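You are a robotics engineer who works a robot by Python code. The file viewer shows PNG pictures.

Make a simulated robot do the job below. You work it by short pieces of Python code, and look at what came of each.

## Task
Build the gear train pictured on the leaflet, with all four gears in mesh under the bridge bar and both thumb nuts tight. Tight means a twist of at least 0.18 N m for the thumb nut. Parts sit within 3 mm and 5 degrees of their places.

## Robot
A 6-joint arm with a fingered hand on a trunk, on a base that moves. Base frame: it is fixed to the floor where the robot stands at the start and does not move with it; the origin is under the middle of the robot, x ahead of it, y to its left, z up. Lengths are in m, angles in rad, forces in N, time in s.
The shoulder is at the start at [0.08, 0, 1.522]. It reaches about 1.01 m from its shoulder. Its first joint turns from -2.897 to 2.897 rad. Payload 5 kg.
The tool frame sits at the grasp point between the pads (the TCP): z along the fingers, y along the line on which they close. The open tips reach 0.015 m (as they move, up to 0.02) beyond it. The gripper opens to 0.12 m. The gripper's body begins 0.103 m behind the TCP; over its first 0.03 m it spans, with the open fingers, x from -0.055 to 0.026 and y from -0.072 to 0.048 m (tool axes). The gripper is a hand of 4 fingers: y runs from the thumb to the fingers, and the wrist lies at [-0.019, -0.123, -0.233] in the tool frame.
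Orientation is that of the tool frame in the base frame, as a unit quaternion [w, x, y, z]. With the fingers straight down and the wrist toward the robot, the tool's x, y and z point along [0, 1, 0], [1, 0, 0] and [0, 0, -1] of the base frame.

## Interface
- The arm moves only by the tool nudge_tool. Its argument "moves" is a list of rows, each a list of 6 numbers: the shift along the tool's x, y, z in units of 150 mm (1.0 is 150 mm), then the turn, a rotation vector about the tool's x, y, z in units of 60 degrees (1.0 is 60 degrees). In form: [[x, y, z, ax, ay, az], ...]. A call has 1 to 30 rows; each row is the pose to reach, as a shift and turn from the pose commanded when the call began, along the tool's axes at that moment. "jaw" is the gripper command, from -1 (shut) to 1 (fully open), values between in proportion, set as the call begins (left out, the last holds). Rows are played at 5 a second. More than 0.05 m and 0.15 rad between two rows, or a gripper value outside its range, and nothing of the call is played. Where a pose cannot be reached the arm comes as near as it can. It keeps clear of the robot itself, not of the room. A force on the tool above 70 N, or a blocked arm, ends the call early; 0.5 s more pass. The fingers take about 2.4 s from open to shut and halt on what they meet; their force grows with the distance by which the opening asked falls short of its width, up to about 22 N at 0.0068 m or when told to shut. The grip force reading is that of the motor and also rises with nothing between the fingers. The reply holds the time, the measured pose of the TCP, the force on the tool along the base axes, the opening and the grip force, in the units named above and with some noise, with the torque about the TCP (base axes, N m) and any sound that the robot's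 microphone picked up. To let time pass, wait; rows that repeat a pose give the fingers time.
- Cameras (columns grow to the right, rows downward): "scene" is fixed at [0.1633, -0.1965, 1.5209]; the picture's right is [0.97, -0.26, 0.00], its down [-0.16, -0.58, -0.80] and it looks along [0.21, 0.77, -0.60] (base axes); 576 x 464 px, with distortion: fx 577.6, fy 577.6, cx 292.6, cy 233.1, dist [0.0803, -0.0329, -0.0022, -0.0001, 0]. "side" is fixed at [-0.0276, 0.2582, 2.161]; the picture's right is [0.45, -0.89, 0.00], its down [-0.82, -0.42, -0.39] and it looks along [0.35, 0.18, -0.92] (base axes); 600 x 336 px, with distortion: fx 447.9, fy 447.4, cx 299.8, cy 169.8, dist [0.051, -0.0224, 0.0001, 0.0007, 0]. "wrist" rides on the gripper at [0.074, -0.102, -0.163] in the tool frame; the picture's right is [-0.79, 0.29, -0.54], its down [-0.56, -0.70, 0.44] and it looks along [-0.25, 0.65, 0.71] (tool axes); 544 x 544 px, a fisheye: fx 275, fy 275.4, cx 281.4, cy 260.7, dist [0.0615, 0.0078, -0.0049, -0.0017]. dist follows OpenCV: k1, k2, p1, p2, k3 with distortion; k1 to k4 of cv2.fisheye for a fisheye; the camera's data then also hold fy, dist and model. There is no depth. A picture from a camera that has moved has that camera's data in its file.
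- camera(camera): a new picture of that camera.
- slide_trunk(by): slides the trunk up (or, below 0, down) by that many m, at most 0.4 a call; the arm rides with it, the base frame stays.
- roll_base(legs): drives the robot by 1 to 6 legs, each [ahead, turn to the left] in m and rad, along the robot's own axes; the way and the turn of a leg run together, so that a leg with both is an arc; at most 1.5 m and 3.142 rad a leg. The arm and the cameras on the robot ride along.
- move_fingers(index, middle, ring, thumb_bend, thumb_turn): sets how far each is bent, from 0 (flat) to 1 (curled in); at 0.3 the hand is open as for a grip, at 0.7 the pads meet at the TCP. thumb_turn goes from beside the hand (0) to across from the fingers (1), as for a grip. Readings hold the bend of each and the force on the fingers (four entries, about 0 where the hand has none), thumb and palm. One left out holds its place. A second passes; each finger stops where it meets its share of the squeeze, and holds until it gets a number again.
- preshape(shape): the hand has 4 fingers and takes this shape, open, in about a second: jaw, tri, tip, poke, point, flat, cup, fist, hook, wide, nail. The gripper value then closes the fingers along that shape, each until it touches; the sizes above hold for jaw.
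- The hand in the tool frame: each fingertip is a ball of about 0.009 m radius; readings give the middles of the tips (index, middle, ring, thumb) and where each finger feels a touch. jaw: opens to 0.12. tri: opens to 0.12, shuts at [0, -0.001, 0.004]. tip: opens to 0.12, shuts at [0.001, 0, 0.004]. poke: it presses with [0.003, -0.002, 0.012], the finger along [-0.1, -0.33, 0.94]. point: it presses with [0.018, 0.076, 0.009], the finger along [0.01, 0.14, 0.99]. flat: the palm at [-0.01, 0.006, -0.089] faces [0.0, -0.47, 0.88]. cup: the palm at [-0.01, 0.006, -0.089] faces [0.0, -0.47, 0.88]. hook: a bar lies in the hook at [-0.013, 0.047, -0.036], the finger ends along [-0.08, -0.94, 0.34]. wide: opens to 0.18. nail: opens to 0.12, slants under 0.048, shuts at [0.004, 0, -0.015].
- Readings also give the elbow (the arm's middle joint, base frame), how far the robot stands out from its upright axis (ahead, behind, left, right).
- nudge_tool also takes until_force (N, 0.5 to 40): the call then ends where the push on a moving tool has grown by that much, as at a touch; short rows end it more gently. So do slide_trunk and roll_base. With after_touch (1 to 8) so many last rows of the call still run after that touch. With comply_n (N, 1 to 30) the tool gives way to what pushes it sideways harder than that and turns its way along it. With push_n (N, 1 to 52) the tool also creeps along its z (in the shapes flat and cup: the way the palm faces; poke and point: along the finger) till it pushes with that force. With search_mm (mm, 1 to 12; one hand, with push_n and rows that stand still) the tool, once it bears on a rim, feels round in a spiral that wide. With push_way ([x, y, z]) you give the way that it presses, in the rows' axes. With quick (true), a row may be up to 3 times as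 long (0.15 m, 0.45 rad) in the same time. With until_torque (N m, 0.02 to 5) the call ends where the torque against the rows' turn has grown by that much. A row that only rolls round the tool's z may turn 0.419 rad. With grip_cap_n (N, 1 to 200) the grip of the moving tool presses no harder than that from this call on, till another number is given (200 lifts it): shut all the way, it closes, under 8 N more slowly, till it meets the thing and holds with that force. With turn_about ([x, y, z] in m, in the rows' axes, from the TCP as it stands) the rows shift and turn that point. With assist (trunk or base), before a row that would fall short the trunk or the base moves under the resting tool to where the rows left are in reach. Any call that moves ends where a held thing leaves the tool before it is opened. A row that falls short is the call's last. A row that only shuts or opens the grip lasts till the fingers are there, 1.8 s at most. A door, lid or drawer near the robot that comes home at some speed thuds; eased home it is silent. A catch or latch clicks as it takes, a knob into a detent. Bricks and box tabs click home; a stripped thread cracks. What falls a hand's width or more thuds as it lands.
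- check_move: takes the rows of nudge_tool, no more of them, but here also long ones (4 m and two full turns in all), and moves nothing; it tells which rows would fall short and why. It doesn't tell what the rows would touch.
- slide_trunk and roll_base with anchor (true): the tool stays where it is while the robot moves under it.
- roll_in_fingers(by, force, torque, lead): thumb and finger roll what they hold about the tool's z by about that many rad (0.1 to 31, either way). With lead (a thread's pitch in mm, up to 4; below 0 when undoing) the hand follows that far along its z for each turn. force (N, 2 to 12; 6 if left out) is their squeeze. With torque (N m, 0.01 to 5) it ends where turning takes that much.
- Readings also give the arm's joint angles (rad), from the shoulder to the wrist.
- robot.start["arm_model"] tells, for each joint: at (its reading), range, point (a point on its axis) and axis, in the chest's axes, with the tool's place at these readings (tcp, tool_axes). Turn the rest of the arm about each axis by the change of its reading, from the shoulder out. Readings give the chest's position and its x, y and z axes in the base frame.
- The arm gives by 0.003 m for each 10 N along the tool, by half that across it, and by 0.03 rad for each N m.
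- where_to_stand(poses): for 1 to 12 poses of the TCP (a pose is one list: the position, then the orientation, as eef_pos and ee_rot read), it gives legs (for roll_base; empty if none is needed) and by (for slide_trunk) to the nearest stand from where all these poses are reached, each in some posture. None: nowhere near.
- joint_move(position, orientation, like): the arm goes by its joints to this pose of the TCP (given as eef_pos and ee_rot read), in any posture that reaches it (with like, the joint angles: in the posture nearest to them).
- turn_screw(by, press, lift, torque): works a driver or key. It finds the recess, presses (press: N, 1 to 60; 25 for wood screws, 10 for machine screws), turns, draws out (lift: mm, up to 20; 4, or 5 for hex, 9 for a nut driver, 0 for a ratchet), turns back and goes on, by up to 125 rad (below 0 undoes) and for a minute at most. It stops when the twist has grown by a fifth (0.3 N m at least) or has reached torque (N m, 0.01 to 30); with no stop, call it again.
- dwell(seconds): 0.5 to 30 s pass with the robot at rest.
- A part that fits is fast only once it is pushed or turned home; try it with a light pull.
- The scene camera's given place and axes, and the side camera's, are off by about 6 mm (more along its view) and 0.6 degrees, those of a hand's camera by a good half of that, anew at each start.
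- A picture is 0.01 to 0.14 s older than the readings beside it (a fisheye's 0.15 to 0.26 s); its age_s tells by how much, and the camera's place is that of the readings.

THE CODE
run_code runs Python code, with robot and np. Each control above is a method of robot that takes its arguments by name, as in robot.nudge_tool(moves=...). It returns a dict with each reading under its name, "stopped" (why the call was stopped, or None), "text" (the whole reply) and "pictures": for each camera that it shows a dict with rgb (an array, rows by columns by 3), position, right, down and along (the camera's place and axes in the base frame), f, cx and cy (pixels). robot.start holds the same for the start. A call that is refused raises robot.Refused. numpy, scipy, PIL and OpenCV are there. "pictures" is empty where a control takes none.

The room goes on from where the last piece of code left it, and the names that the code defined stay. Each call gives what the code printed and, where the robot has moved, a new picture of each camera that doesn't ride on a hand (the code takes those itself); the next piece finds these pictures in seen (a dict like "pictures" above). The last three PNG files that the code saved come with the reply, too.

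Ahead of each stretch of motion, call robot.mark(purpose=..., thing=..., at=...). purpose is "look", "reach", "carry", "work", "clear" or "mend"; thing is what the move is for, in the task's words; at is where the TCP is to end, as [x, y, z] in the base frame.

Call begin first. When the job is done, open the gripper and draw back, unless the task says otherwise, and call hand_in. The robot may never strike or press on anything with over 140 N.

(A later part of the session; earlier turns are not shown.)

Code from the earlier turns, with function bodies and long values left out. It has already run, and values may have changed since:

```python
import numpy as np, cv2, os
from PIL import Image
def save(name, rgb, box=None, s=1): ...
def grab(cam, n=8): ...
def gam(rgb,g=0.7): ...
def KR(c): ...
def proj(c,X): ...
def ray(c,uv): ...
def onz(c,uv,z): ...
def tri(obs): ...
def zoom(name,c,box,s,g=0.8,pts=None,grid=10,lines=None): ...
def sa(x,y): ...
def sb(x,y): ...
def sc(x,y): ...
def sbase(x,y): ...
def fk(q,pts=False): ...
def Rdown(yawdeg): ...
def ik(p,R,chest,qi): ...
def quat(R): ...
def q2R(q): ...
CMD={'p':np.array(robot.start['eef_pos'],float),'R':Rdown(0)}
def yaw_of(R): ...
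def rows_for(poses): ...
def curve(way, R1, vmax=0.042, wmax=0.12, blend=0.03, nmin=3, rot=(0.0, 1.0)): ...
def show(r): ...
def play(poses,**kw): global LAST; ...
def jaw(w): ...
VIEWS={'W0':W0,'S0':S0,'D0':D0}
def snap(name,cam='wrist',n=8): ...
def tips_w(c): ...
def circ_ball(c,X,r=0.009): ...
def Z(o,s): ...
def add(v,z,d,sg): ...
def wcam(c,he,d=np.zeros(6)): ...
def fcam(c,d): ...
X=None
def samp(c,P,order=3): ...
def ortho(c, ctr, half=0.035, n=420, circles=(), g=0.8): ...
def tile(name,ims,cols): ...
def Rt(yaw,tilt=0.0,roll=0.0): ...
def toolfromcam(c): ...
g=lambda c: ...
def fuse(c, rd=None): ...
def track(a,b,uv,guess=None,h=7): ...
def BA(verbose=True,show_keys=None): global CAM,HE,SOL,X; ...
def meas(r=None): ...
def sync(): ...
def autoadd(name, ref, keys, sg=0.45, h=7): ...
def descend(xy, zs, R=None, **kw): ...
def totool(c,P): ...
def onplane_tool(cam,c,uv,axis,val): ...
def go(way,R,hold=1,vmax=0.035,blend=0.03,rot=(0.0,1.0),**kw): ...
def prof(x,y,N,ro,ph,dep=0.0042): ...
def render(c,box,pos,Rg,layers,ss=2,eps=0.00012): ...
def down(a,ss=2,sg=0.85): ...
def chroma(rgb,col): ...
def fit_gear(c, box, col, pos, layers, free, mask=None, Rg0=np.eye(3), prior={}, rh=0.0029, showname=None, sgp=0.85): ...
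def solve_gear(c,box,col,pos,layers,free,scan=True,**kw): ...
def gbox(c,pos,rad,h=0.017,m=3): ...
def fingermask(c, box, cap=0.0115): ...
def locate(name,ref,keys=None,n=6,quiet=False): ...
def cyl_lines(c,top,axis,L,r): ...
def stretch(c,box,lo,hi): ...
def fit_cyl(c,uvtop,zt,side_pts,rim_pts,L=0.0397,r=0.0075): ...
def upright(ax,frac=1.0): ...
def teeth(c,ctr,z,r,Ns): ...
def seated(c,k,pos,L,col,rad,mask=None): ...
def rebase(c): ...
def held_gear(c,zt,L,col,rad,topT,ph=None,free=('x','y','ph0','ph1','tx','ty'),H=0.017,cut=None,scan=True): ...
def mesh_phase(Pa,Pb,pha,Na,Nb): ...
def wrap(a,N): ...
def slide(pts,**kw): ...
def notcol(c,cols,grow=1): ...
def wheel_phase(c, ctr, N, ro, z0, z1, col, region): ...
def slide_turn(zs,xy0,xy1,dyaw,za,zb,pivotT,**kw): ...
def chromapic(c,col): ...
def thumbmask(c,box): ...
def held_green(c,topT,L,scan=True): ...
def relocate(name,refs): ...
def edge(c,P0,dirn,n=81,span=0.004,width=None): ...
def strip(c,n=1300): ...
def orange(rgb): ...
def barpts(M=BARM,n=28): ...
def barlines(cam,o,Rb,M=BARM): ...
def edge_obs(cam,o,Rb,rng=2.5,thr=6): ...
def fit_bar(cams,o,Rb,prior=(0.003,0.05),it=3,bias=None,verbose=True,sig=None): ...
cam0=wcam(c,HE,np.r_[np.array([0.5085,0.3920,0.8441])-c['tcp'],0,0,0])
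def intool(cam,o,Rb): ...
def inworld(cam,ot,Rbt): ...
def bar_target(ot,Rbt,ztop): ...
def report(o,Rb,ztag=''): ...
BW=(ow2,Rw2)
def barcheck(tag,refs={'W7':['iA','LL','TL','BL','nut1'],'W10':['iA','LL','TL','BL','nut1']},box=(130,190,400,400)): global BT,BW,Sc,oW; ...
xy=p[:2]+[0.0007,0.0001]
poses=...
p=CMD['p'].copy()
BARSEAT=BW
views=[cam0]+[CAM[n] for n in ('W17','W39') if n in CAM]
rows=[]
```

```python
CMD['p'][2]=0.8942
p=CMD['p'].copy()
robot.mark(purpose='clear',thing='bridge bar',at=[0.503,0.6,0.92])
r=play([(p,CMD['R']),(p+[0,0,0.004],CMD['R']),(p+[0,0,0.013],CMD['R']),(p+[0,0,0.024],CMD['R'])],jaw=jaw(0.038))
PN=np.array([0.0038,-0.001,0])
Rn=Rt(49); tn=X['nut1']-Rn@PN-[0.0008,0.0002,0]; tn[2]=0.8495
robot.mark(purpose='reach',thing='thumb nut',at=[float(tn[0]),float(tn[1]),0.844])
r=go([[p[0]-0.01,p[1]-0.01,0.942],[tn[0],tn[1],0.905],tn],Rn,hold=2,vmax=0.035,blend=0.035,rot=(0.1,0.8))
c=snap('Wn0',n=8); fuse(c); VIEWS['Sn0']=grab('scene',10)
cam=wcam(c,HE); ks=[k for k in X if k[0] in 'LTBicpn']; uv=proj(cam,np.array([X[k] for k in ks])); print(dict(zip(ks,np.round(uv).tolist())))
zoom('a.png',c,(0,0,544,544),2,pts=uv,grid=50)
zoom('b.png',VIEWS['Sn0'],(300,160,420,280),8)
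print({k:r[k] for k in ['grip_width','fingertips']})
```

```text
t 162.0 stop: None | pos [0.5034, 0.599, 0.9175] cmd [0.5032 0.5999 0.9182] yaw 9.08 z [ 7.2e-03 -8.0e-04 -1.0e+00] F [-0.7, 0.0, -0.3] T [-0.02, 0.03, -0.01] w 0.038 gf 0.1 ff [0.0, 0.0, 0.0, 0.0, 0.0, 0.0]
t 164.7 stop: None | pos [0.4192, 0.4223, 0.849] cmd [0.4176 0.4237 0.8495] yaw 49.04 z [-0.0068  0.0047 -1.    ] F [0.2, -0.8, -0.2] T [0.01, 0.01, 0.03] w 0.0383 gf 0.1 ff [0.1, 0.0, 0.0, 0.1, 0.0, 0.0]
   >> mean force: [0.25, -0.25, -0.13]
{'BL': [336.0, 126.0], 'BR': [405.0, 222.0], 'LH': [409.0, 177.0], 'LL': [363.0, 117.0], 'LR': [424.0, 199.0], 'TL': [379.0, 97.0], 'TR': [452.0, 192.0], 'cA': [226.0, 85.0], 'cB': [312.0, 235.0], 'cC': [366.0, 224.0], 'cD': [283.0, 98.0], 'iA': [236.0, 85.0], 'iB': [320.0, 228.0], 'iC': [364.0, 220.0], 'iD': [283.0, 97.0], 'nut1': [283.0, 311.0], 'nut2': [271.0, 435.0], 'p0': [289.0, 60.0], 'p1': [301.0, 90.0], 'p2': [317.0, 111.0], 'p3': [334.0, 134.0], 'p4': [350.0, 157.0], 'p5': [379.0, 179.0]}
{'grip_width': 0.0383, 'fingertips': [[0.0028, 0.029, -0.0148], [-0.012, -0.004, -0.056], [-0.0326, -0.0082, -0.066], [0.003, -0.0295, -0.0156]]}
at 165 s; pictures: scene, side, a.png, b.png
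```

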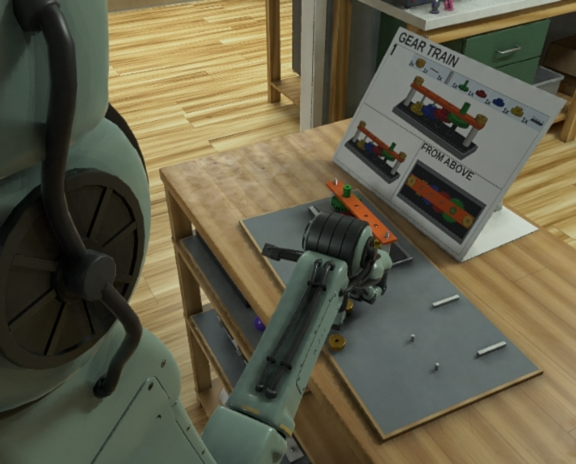

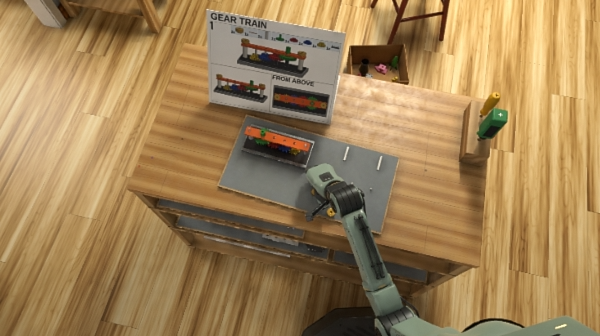

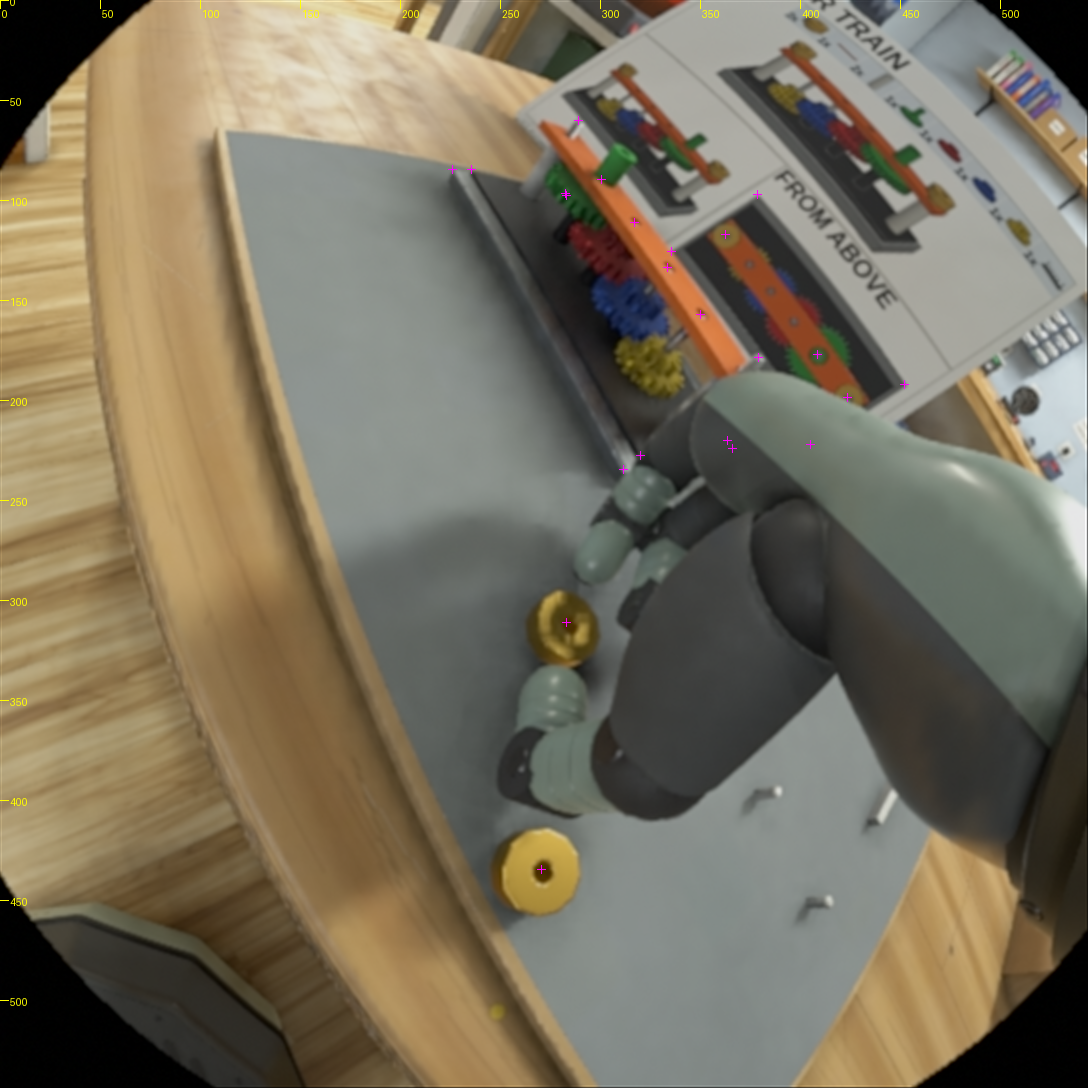

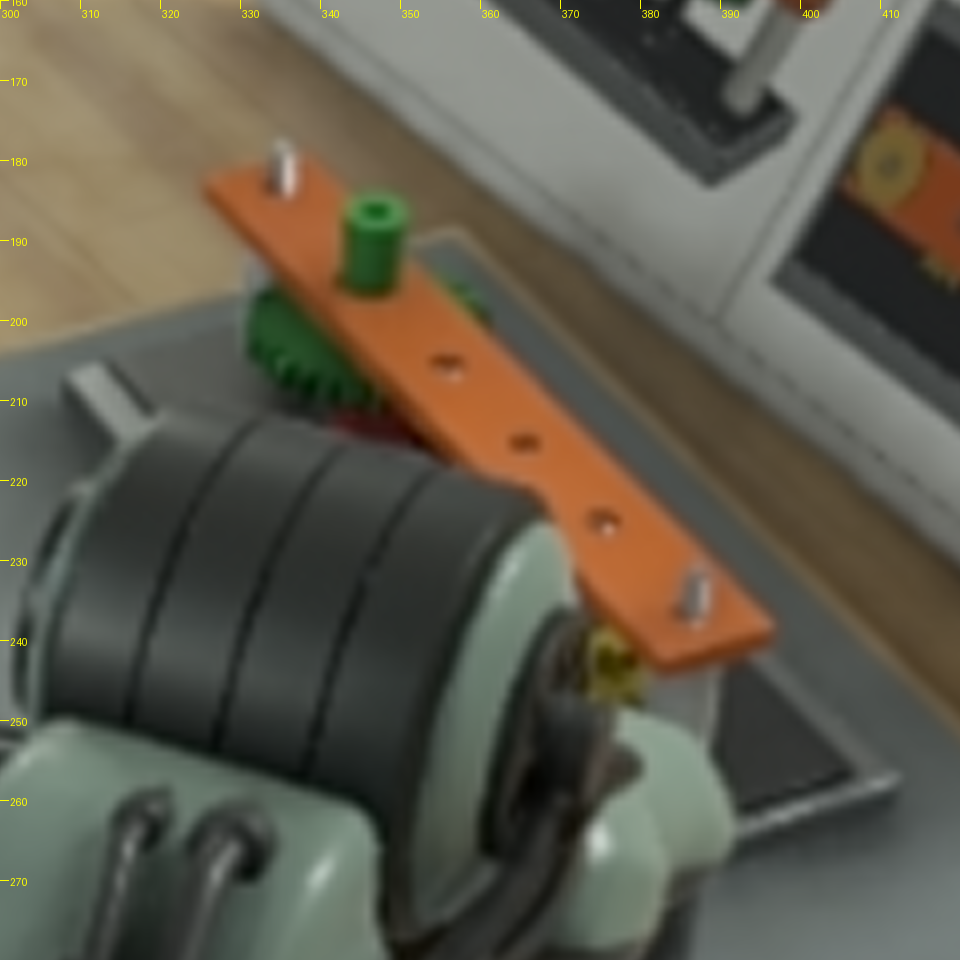

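```python
o=relocate('Wn0',{'W17':['nut2','LL','LH','TL'],'W7':['iA','LL','LH','TL'],'W10':['iA','LL','TL']})
print('nut1 in tool',np.round(totool(o,X['nut1']),4))
t=np.linspace(0,2*np.pi,13)+np.radians(49+15); t2=np.linspace(0,2*np.pi,30)
def nutlines(cam,top,ax=np.array([0,0,1.]),ph=49,H=0.0125,r=0.0133):
    a=np.array([1.,0,0]); a=a-ax*(a@ax); a/=np.linalg.norm(a); b=np.cross(ax,a); t=np.linspace(0,2*np.pi,13)+np.radians(ph+15)
    ring=lambda p,rr,t:p+rr*(np.outer(np.cos(t),a)+np.outer(np.sin(t),b))
    return [proj(cam,q) for q in (ring(top,r,t),ring(top-ax*H,r,t),ring(top,0.003,t2))]
zoom('a.png',o,(245,265,325,365),10,lines=nutlines(o,X['nut1']))
zoom('b.png',o,(235,400,305,470),12,lines=nutlines(o,X['nut2'],ph=48))
zoom('c.png',o,(250,50,390,210),6.5)
```

```text
Wn0 seen [0.4184 0.4238 0.8493] [-0.5  1.3  0.5  0.5  2.  -0.7] {'nut2': 0.0, 'LL': 0.3, 'LH': 0.1, 'TL': 0.2, 'iA': 1.6}
nut1 in tool [[ 0.004  -0.001  -0.0125]]
at 165 s; pictures: a.png, b.png, c.png
```

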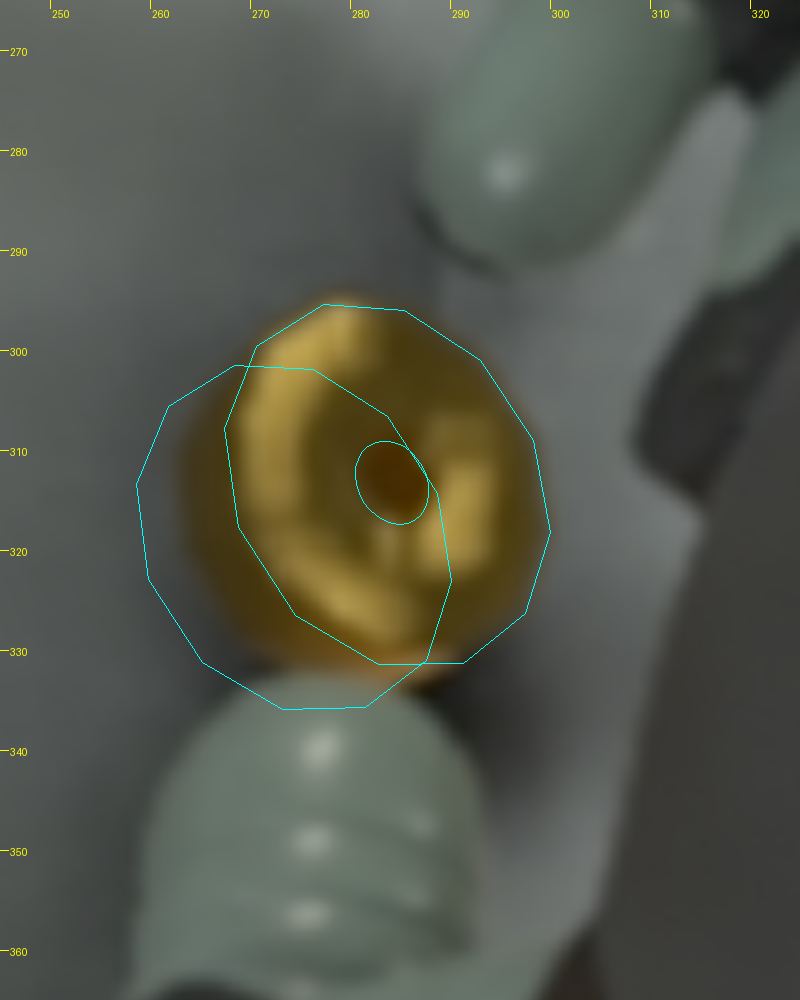

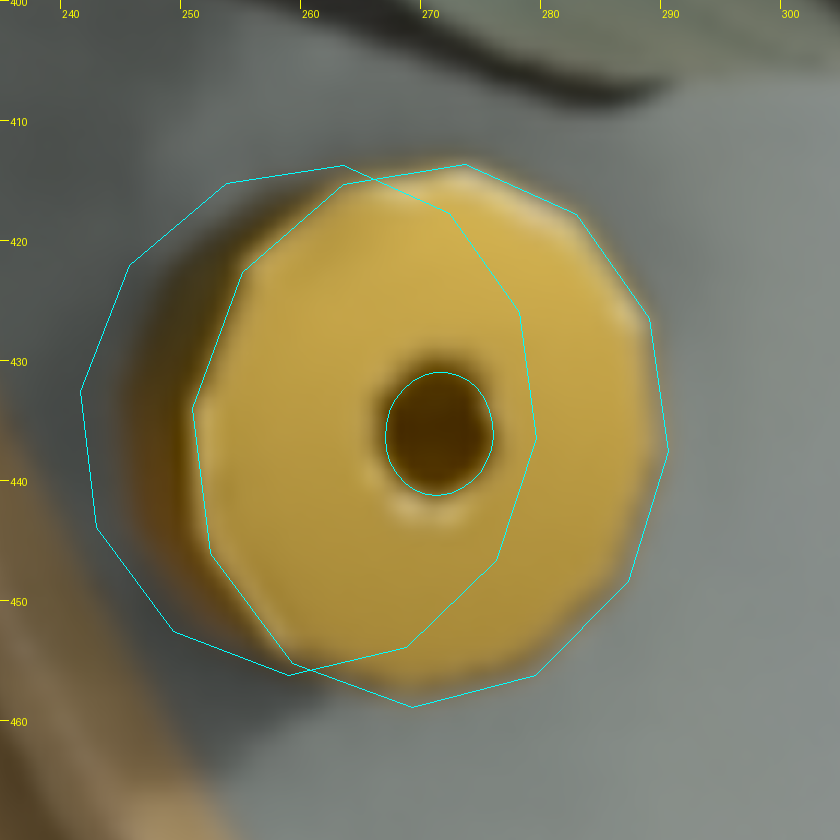

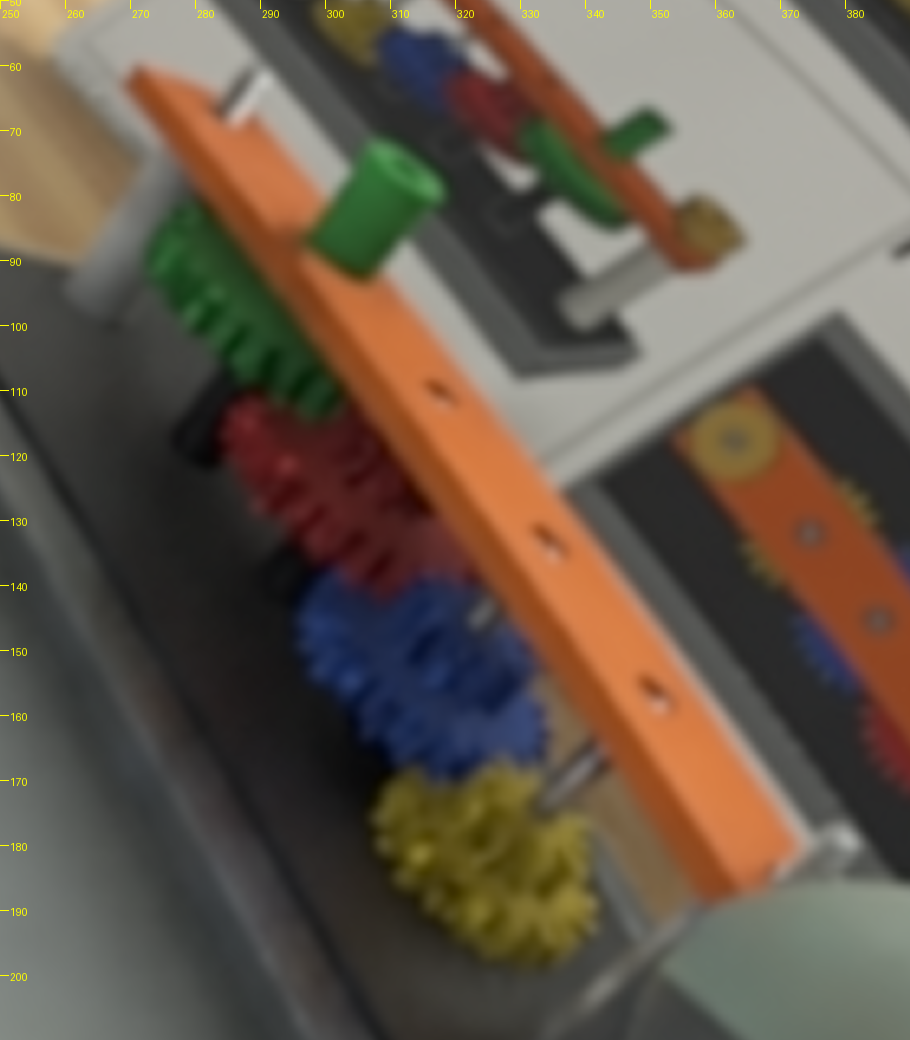

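```python
p=CMD['p'].copy()
r=descend(p[:2],[0.8478,0.8463,0.8452,0.8443,0.8436],until_force=2)
r=play([(CMD['p'],CMD['R'])]*5,jaw=-1,grip_cap_n=8,push_n=2)
print({k:r[k] for k in ['grip_width','grip_force','finger forces','fingertips','touch']})
c=snap('Wn1',n=8); fuse(c)
o=relocate('Wn1',{'W17':['nut2','LL','LH','TL'],'W7':['LL','LH','TL'],'W10':['LL','TL']})
print('nut1 in tool',np.round(totool(o,X['nut1']),4))
zoom('a.png',o,(245,265,325,365),10,lines=nutlines(o,X['nut1'],H=0.008))
```

```text
t 165.9 stop: None | pos [0.4175, 0.4253, 0.8446] cmd [0.4176 0.4237 0.8436] yaw 49.04 z [-0.0068  0.0047 -1.    ] F [0.1, 0.6, 0.1] T [0.02, -0.01, 0.0] w 0.0383 gf 0.1 ff [0.6, 0.0, 0.1, 0.1, 0.1, 0.0]
   >> touch: [[0.0075, 0.0243, -0.0048], -, -, -]
t 168.9 stop: None | pos [0.417, 0.4232, 0.8443] cmd [0.4176 0.4237 0.8436] yaw 49.04 z [-0.0068  0.0047 -1.    ] F [-0.7, -0.9, 3.4] T [0.03, 0.01, 0.04] w 0.0181 gf 8.2 ff [10.8, 0.1, 0.0, 0.0, 9.2, 0.0]
   >> mean force: [-0.03, 0.2, 2.38]
   >> touch: [[0.005, 0.0095, -0.0124], -, -, [0.0037, -0.0128, -0.0178]]
{'grip_width': 0.0181, 'grip_force': 8.2, 'finger forces': [10.8, 0.1, 0.0, 0.0, 9.2, 0.0], 'fingertips': [[0.0036, 0.0167, -0.0153], [-0.0125, -0.0034, -0.0694], [-0.0343, -0.0044, -0.0783], [0.0033, -0.021, -0.0171]], 'touch': [[0.005, 0.0095, -0.0124], None, None, [0.0037, -0.0128, -0.0178]]}
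Wn1 seen [0.4178 0.4239 0.8437] [ 0.7  0.5 -0.4  1.2  0.1 -1.3] {'nut2': 0.0, 'LL': 0.2, 'LH': 0.2, 'TL': 0.2}
nut1 in tool [[ 0.0035 -0.0006 -0.0181]]
at 169 s; pictures: scene, side, a.png
```

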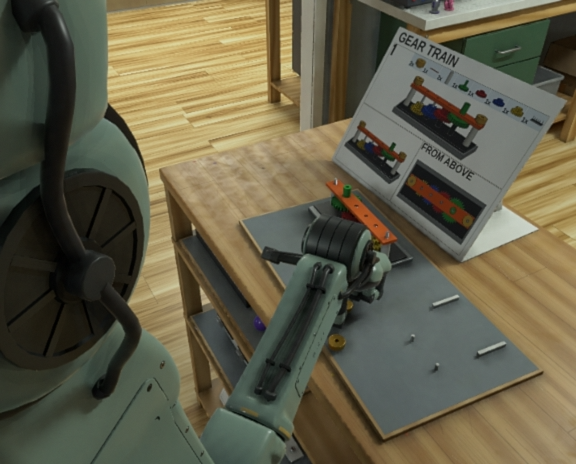

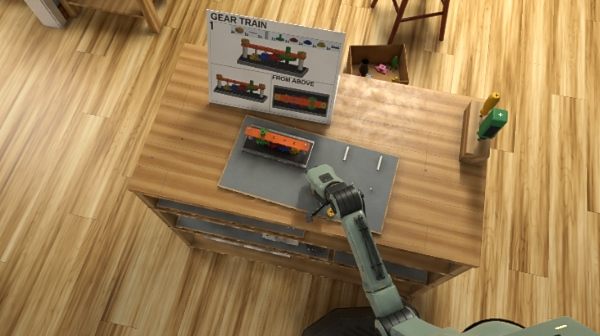

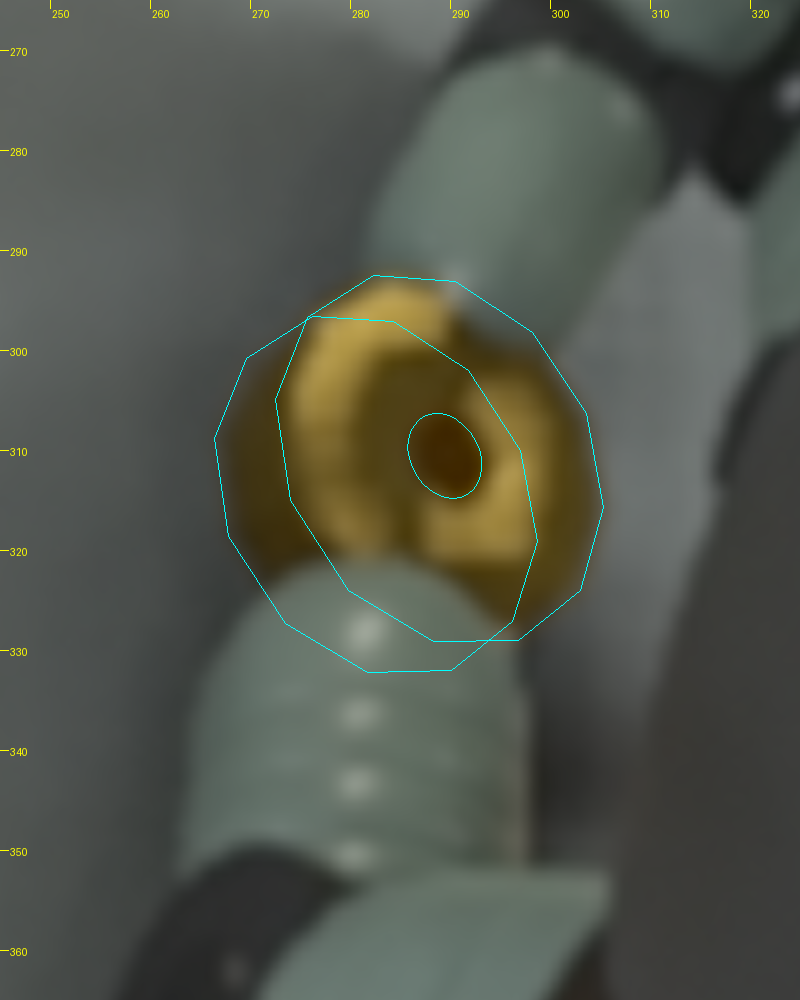

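```python
NT=np.array([0.0035,-0.0006,-0.0181])
p=CMD['p'].copy()
th=X['p0']-CMD['R']@np.r_[NT[:2],0]-[0.0015,0.0006,0]; th[2]=0.9215
robot.mark(purpose='carry',thing='thumb nut',at=[float(th[0]),float(th[1]),0.915])
r=go([[p[0],p[1],0.905],[p[0]+0.025,p[1]+0.1,0.945],[th[0],th[1],0.945],th],CMD['R'],hold=3,vmax=0.032,blend=0.03)
print({k:r[k] for k in ['grip_width','grip_force','finger forces','fingertips','touch']})
c=snap('Wn2',n=8); fuse(c); VIEWS['Sn2']=grab('scene',10)
cam=wcam(c,HE); ks=[k for k in X if k[0] in 'LTBicpn']; uv=proj(cam,np.array([X[k] for k in ks])); print(dict(zip(ks,np.round(uv).tolist())))
zoom('a.png',c,(0,0,544,544),2,pts=uv,grid=50)
zoom('b.png',VIEWS['Sn2'],(300,140,390,230),11)
zoom('c.png',cam,(245,265,325,365),10,lines=nutlines(cam,cam['tcp']+cam['R']@NT,H=0.008))
```

```text
t 172.4 stop: None | pos [0.4897, 0.6928, 0.9215] cmd [0.4897 0.6928 0.9215] yaw 49.14 z [-0.0031  0.0033 -1.    ] F [0.0, -0.1, -1.5] T [0.0, -0.02, -0.02] w 0.0177 gf 8.0 ff [8.1, 0.1, 0.0, 0.0, 8.0, 0.0]
   >> mean force: [-0.18, -0.17, -0.26]
   >> touch: [[0.0038, 0.0104, -0.0134], -, -, [0.0043, -0.0123, -0.0174]]
{'grip_width': 0.0177, 'grip_force': 8.0, 'finger forces': [8.1, 0.1, 0.0, 0.0, 8.0, 0.0], 'fingertips': [[0.0039, 0.0169, -0.0134], [-0.0125, -0.0034, -0.0694], [-0.0343, -0.0044, -0.0783], [0.0033, -0.021, -0.0171]], 'touch': [[0.0038, 0.0104, -0.0134], None, None, [0.0043, -0.0123, -0.0174]]}
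{'BL': [343.0, 319.0], 'BR': [411.0, 439.0], 'LH': [425.0, 394.0], 'LL': [380.0, 312.0], 'LR': [436.0, 417.0], 'TL': [405.0, 283.0], 'TR': [471.0, 411.0], 'cA': [185.0, 338.0], 'cB': [298.0, 552.0], 'cC': [363.0, 484.0], 'cD': [272.0, 303.0], 'iA': [198.0, 338.0], 'iB': [307.0, 545.0], 'iC': [360.0, 489.0], 'iD': [271.0, 310.0], 'nut1': [268.0, 632.0], 'nut2': [260.0, 684.0], 'p0': [278.0, 317.0], 'p1': [294.0, 375.0], 'p2': [316.0, 418.0], 'p3': [335.0, 455.0], 'p4': [351.0, 485.0], 'p5': [379.0, 518.0]}
at 172 s; pictures: scene, side, a.png, b.png, c.png
```

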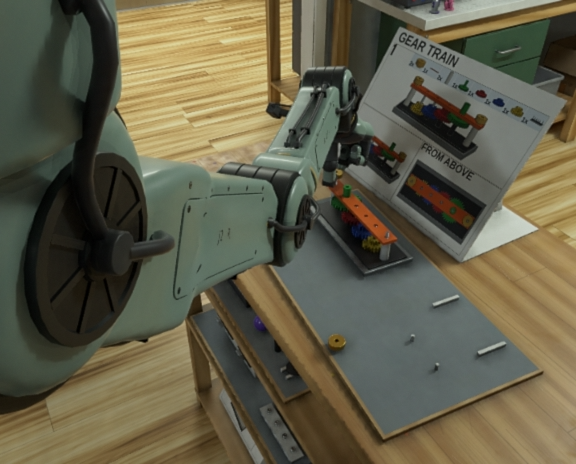

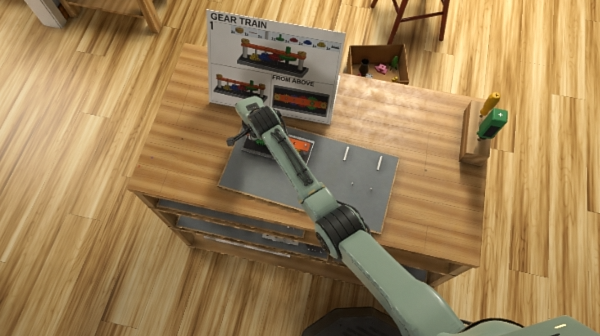

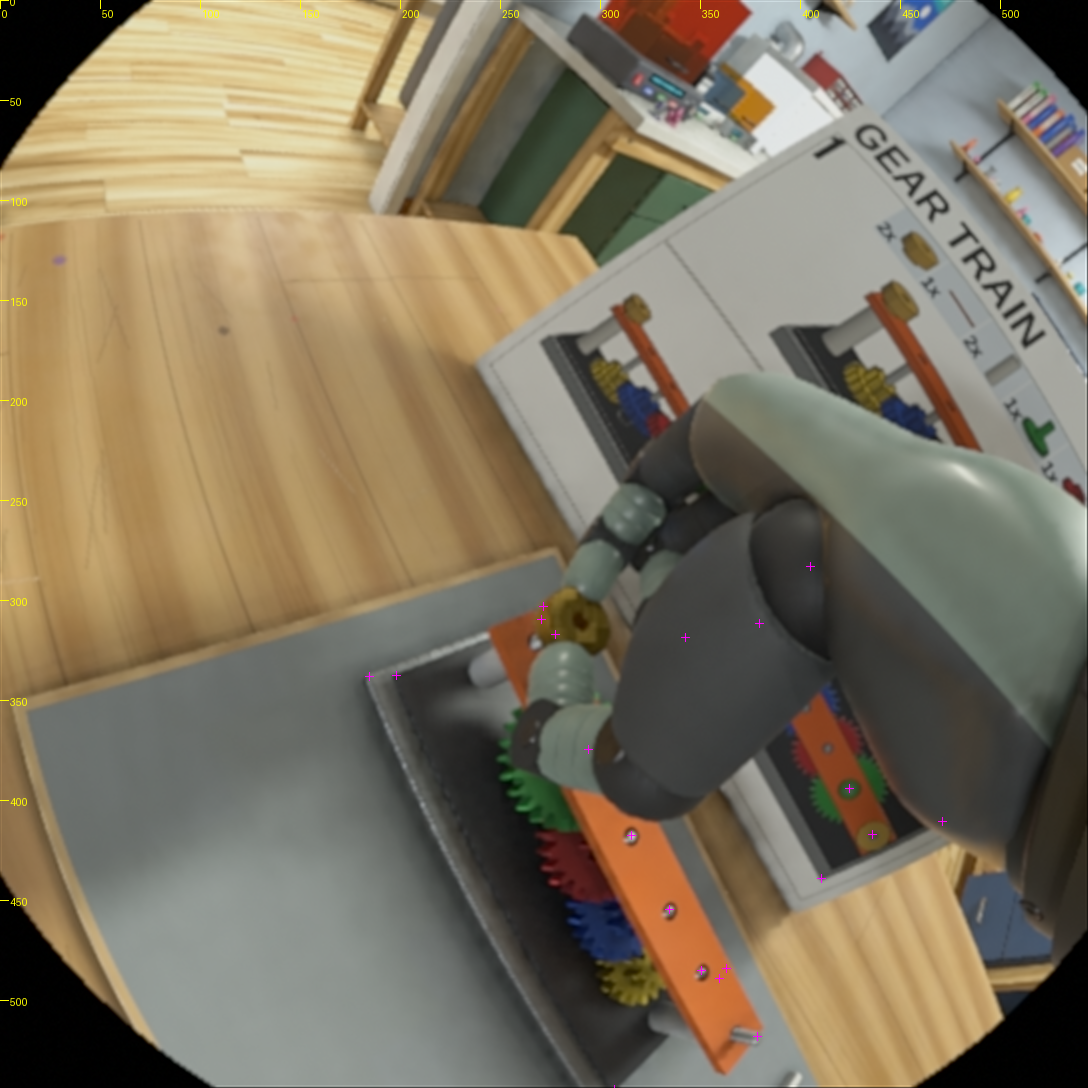

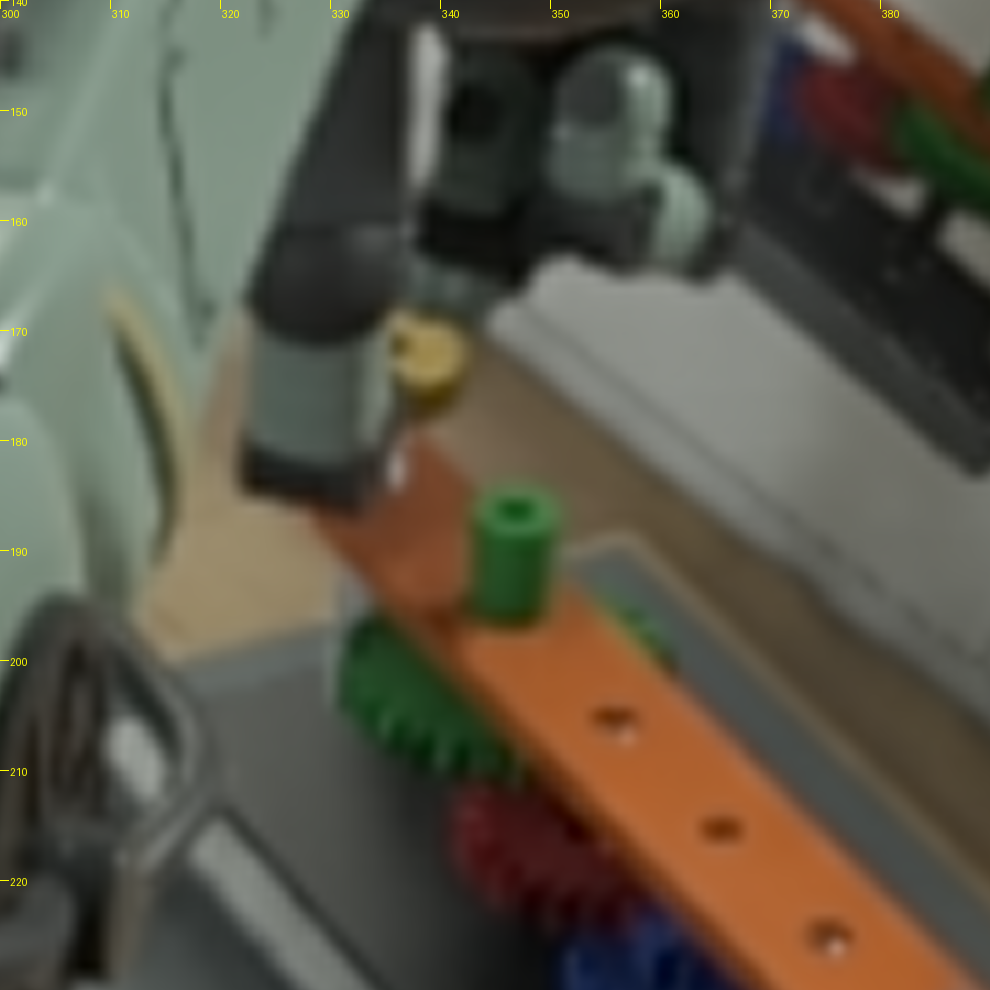

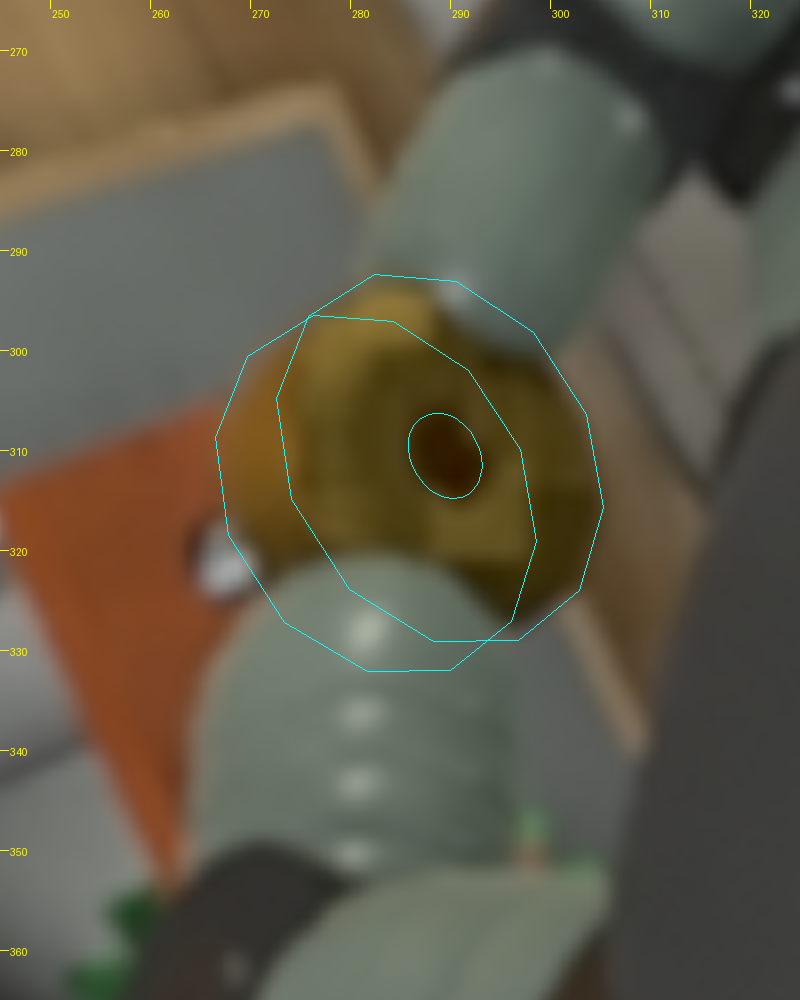

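```python
o=relocate('Wn2',{'W18':['iA','LH','LR','p5'],'W7':['BR','LH','LR'],'W17':['BR','LH','LR']})
def nutrep(o,k,NT=NT):
    top=o['tcp']+o['R']@NT; bot=o['tcp']+o['R']@(NT+[0,0,0.0126]); print('nut top',np.round(top,4),'bottom',np.round(bot,4),'stud-bore mm',np.round((X[k]-bot)*1000,2),'z axis',np.round(o['R'][:,2],4))
nutrep(o,'p0')
ow,Rw=fit_bar([o],*BARSEAT,prior=(0.002,0.003)); report(ow,Rw)
Sc=fcam(VIEWS['Sn2'],SOL.x[6:12]); SN0=fcam(VIEWS['Sn0'],SOL.x[6:12])
ow,Rw=fit_bar([o,SN0,Sc],*BARSEAT,prior=(0.002,0.03)); report(ow,Rw)
zoom('a.png',o,(295,400,395,545),7,lines=barlines(o,ow,Rw)[:1],pts=proj(o,np.array([X['p%d'%i] for i in range(6)])))
P0=np.array([np.r_[X['p0'][:2],z] for z in (0.911,0.915,0.9219)])
zoom('b.png',o,(235,290,305,360),14,lines=barlines(o,ow,Rw)[:1]+barlines(o,ow,Rw)[2:],pts=proj(o,P0))
zoom('c.png',Sc,(320,160,355,195),28,lines=nutlines(Sc,o['tcp']+o['R']@NT,H=0.008),pts=proj(Sc,P0))
```

```text
Wn2 seen [0.4913 0.693  0.9206] [ 1.7  0.  -0.6  0.1  1.  -0.3] {'iA': 0.1, 'LH': 0.2, 'LR': 0.2, 'p5': 0.3, 'BR': 0.3}
nut top [0.4883 0.6948 0.9387] bottom [0.4883 0.6948 0.9261] stud-bore mm [-0.1   0.49 -4.21] z axis [-0.0034  0.0016 -1.    ]
n [144] res 0.1 d mm [ 1.04 -0.01  0.75] deg [-0.31  1.42  1.09] sd [0.07 0.15 0.22 0.2  0.15 0.11]
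 h0 bottom z 0.9090  post-hole mm [1.93 0.59]
 h1 bottom z 0.9079  post-hole mm [1.2  0.49]
 h2 bottom z 0.9070  post-hole mm [0.6  0.36]
 h3 bottom z 0.9062  post-hole mm [0.03 0.13]
 h4 bottom z 0.9054  post-hole mm [-0.48  0.1 ]
 h5 bottom z 0.9045  post-hole mm [-1.06  0.07]
 yaw 100.59 pitch -1.37 roll -0.83
n [136, 195, 183] res 0.15 d mm [-0.48 -0.21  0.09] deg [1.17 0.19 0.44] sd [0.08 0.08 0.09 0.23 0.07 0.07]
 h0 bottom z 0.9063  post-hole mm [ 1.24 -1.  ]
 h1 bottom z 0.9062  post-hole mm [ 0.99 -1.  ]
 h2 bottom z 0.9061  post-hole mm [ 0.79 -1.05]
 h3 bottom z 0.9060  post-hole mm [ 0.6 -1.2]
 h4 bottom z 0.9059  post-hole mm [ 0.44 -1.15]
 h5 bottom z 0.9059  post-hole mm [ 0.25 -1.11]
 yaw 99.96 pitch -0.13 roll 0.64
at 172 s; pictures: a.png, b.png, c.png
```

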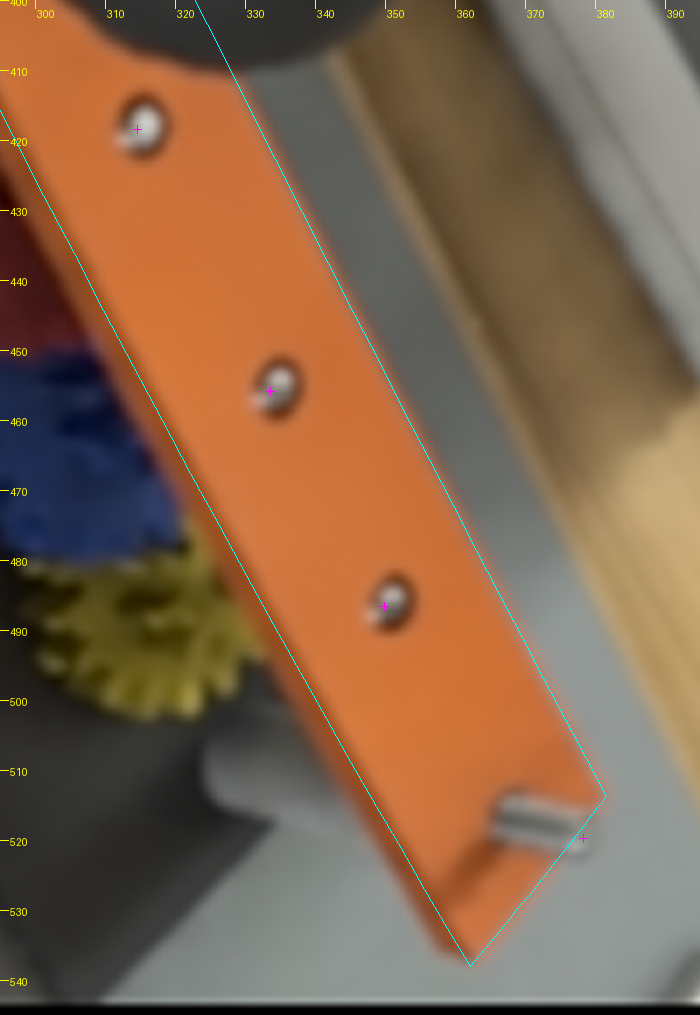

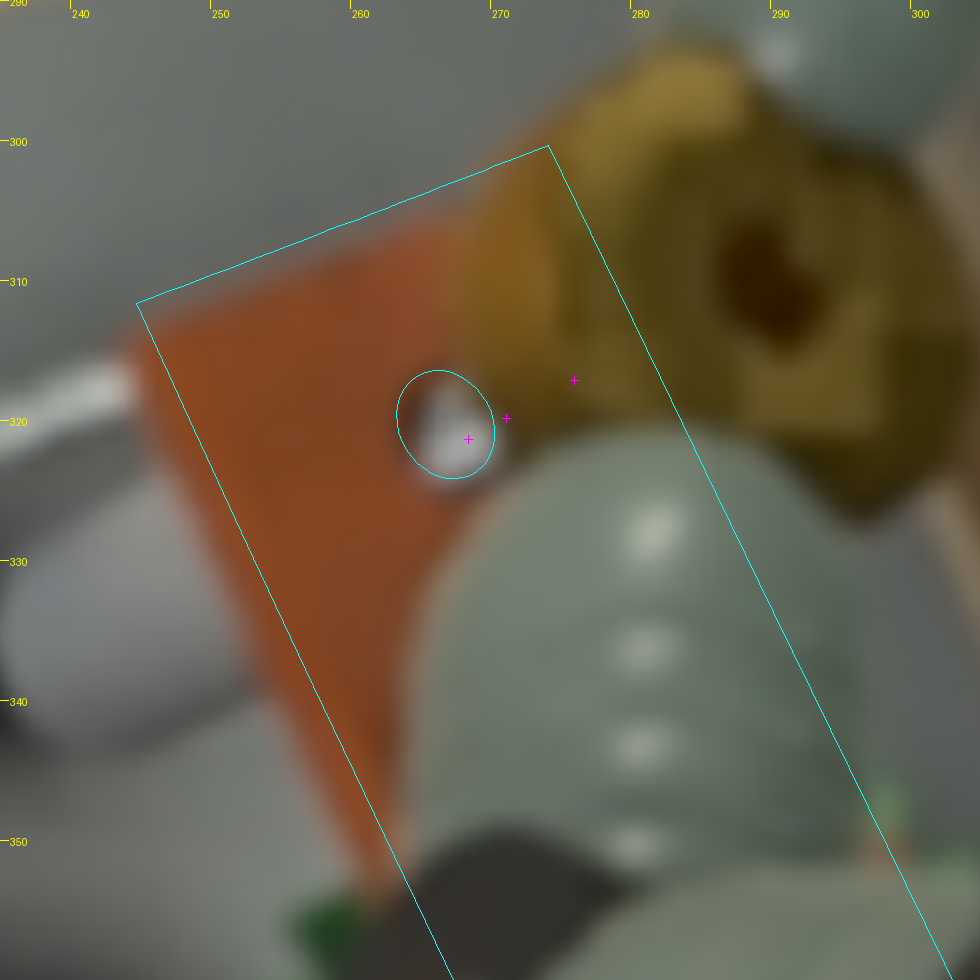

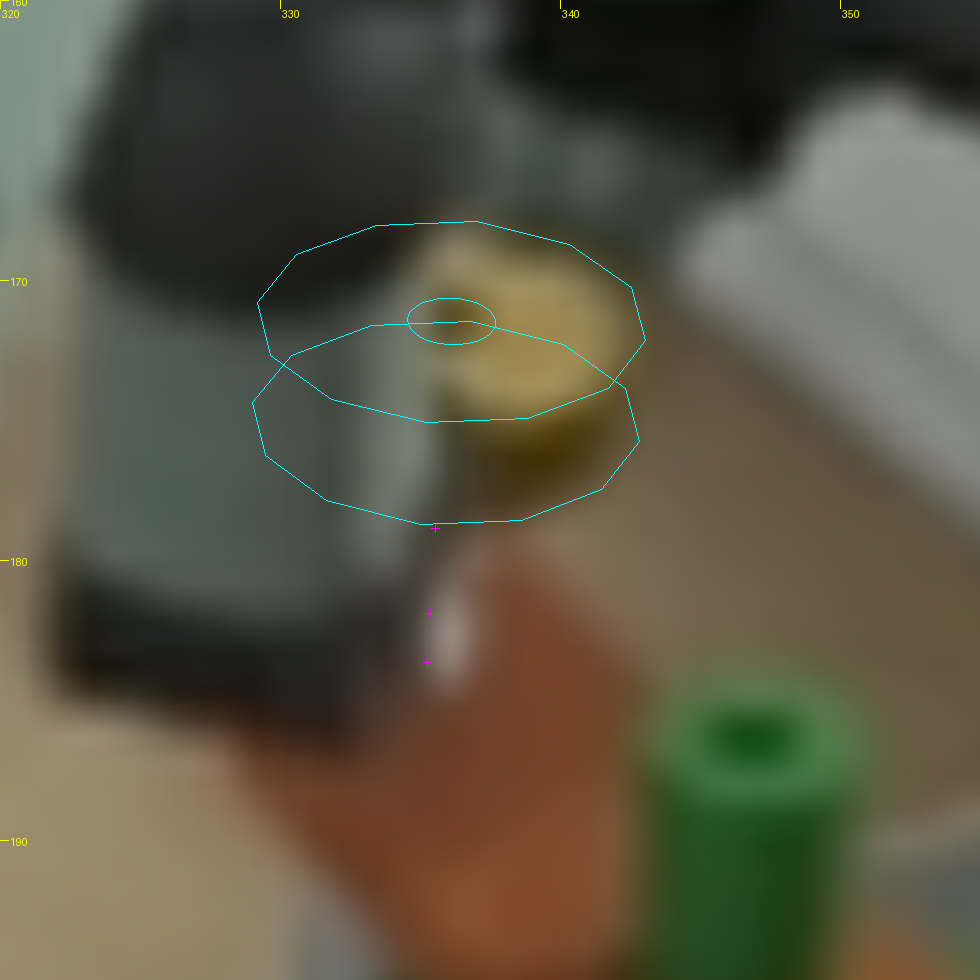

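```python
p=CMD['p'].copy(); xy=p[:2]+[-0.0003,0.0005]
r=descend(xy,[p[2]-d for d in (0.0012,0.0025,0.0036,0.0046,0.0056,0.0066,0.0076,0.0086,0.0096,0.0106,0.0116)],until_force=2)
print({k:r[k] for k in ['grip_width','grip_force','finger forces','fingertips','touch']})
REF0={'W18':['iA','LH','LR','p5'],'W7':['BR','LH','LR'],'W17':['BR','LH','LR']}
def nutcheck(tag,k,refs,box=(235,275,320,355),sbox=(320,160,355,195),H=0.008):
    global oW,Sc
    c=snap('W'+tag,n=8); fuse(c); VIEWS['S'+tag]=grab('scene',10); Sc=fcam(VIEWS['S'+tag],SOL.x[6:12])
    oW=relocate('W'+tag,refs); nutrep(oW,k,NT)
    P0=np.array([np.r_[X[k][:2],z] for z in (0.911,0.9219)])
    zoom('a.png',oW,box,12,lines=nutlines(oW,oW['tcp']+oW['R']@NT,H=H),pts=proj(oW,P0))
    zoom('b.png',Sc,sbox,26,lines=nutlines(Sc,oW['tcp']+oW['R']@NT,H=H),pts=proj(Sc,P0))
nutcheck('n3','p0',REF0)
```

```text
t 175.2 stop: stopped in row 11: the force on the tool changed by as much as was asked; the commanded pose now lies on the row's line, as far along as the tool got | pos [0.4901, 0.6941, 0.9099] cmd [0.4894 0.6933 0.9099] yaw 49.14 z [-0.0037  0.0014 -1.    ] F [0.9, 0.2, -2.1] T [-0.02, -0.04, -0.01] w 0.0176 gf 7.5 ff [7.9, 0.0, 0.0, 0.0, 6.9, 0.1]
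   >> touch: [[0.0034, 0.0119, -0.0135], -, -, [0.0041, -0.0137, -0.016]]
   >> stopped in row 11: the force on the tool changed by as much as was asked; the commanded pose now lies on the row's line, as far along as the tool got
{'grip_width': 0.0176, 'grip_force': 7.5, 'finger forces': [7.9, 0.0, 0.0, 0.0, 6.9, 0.1], 'fingertips': [[0.0039, 0.0169, -0.0134], [-0.0125, -0.0034, -0.0694], [-0.0343, -0.0044, -0.0783], [0.0036, -0.0222, -0.0158]], 'touch': [[0.0034, 0.0119, -0.0135], None, None, [0.0041, -0.0137, -0.016]]}
Wn3 seen [0.4921 0.6935 0.9094] [ 1.8 -0.4 -0.6  0.2  0.5 -1.4] {'iA': 0.0, 'LH': 0.2, 'LR': 0.2, 'p5': 0.1, 'BR': 0.2}
nut top [0.4891 0.6954 0.9275] bottom [0.4891 0.6954 0.9149] stud-bore mm [-0.89 -0.08  6.98] z axis [-2.7e-03  9.0e-04 -1.0e+00]
at 175 s; pictures: scene, side, a.png, b.png
```

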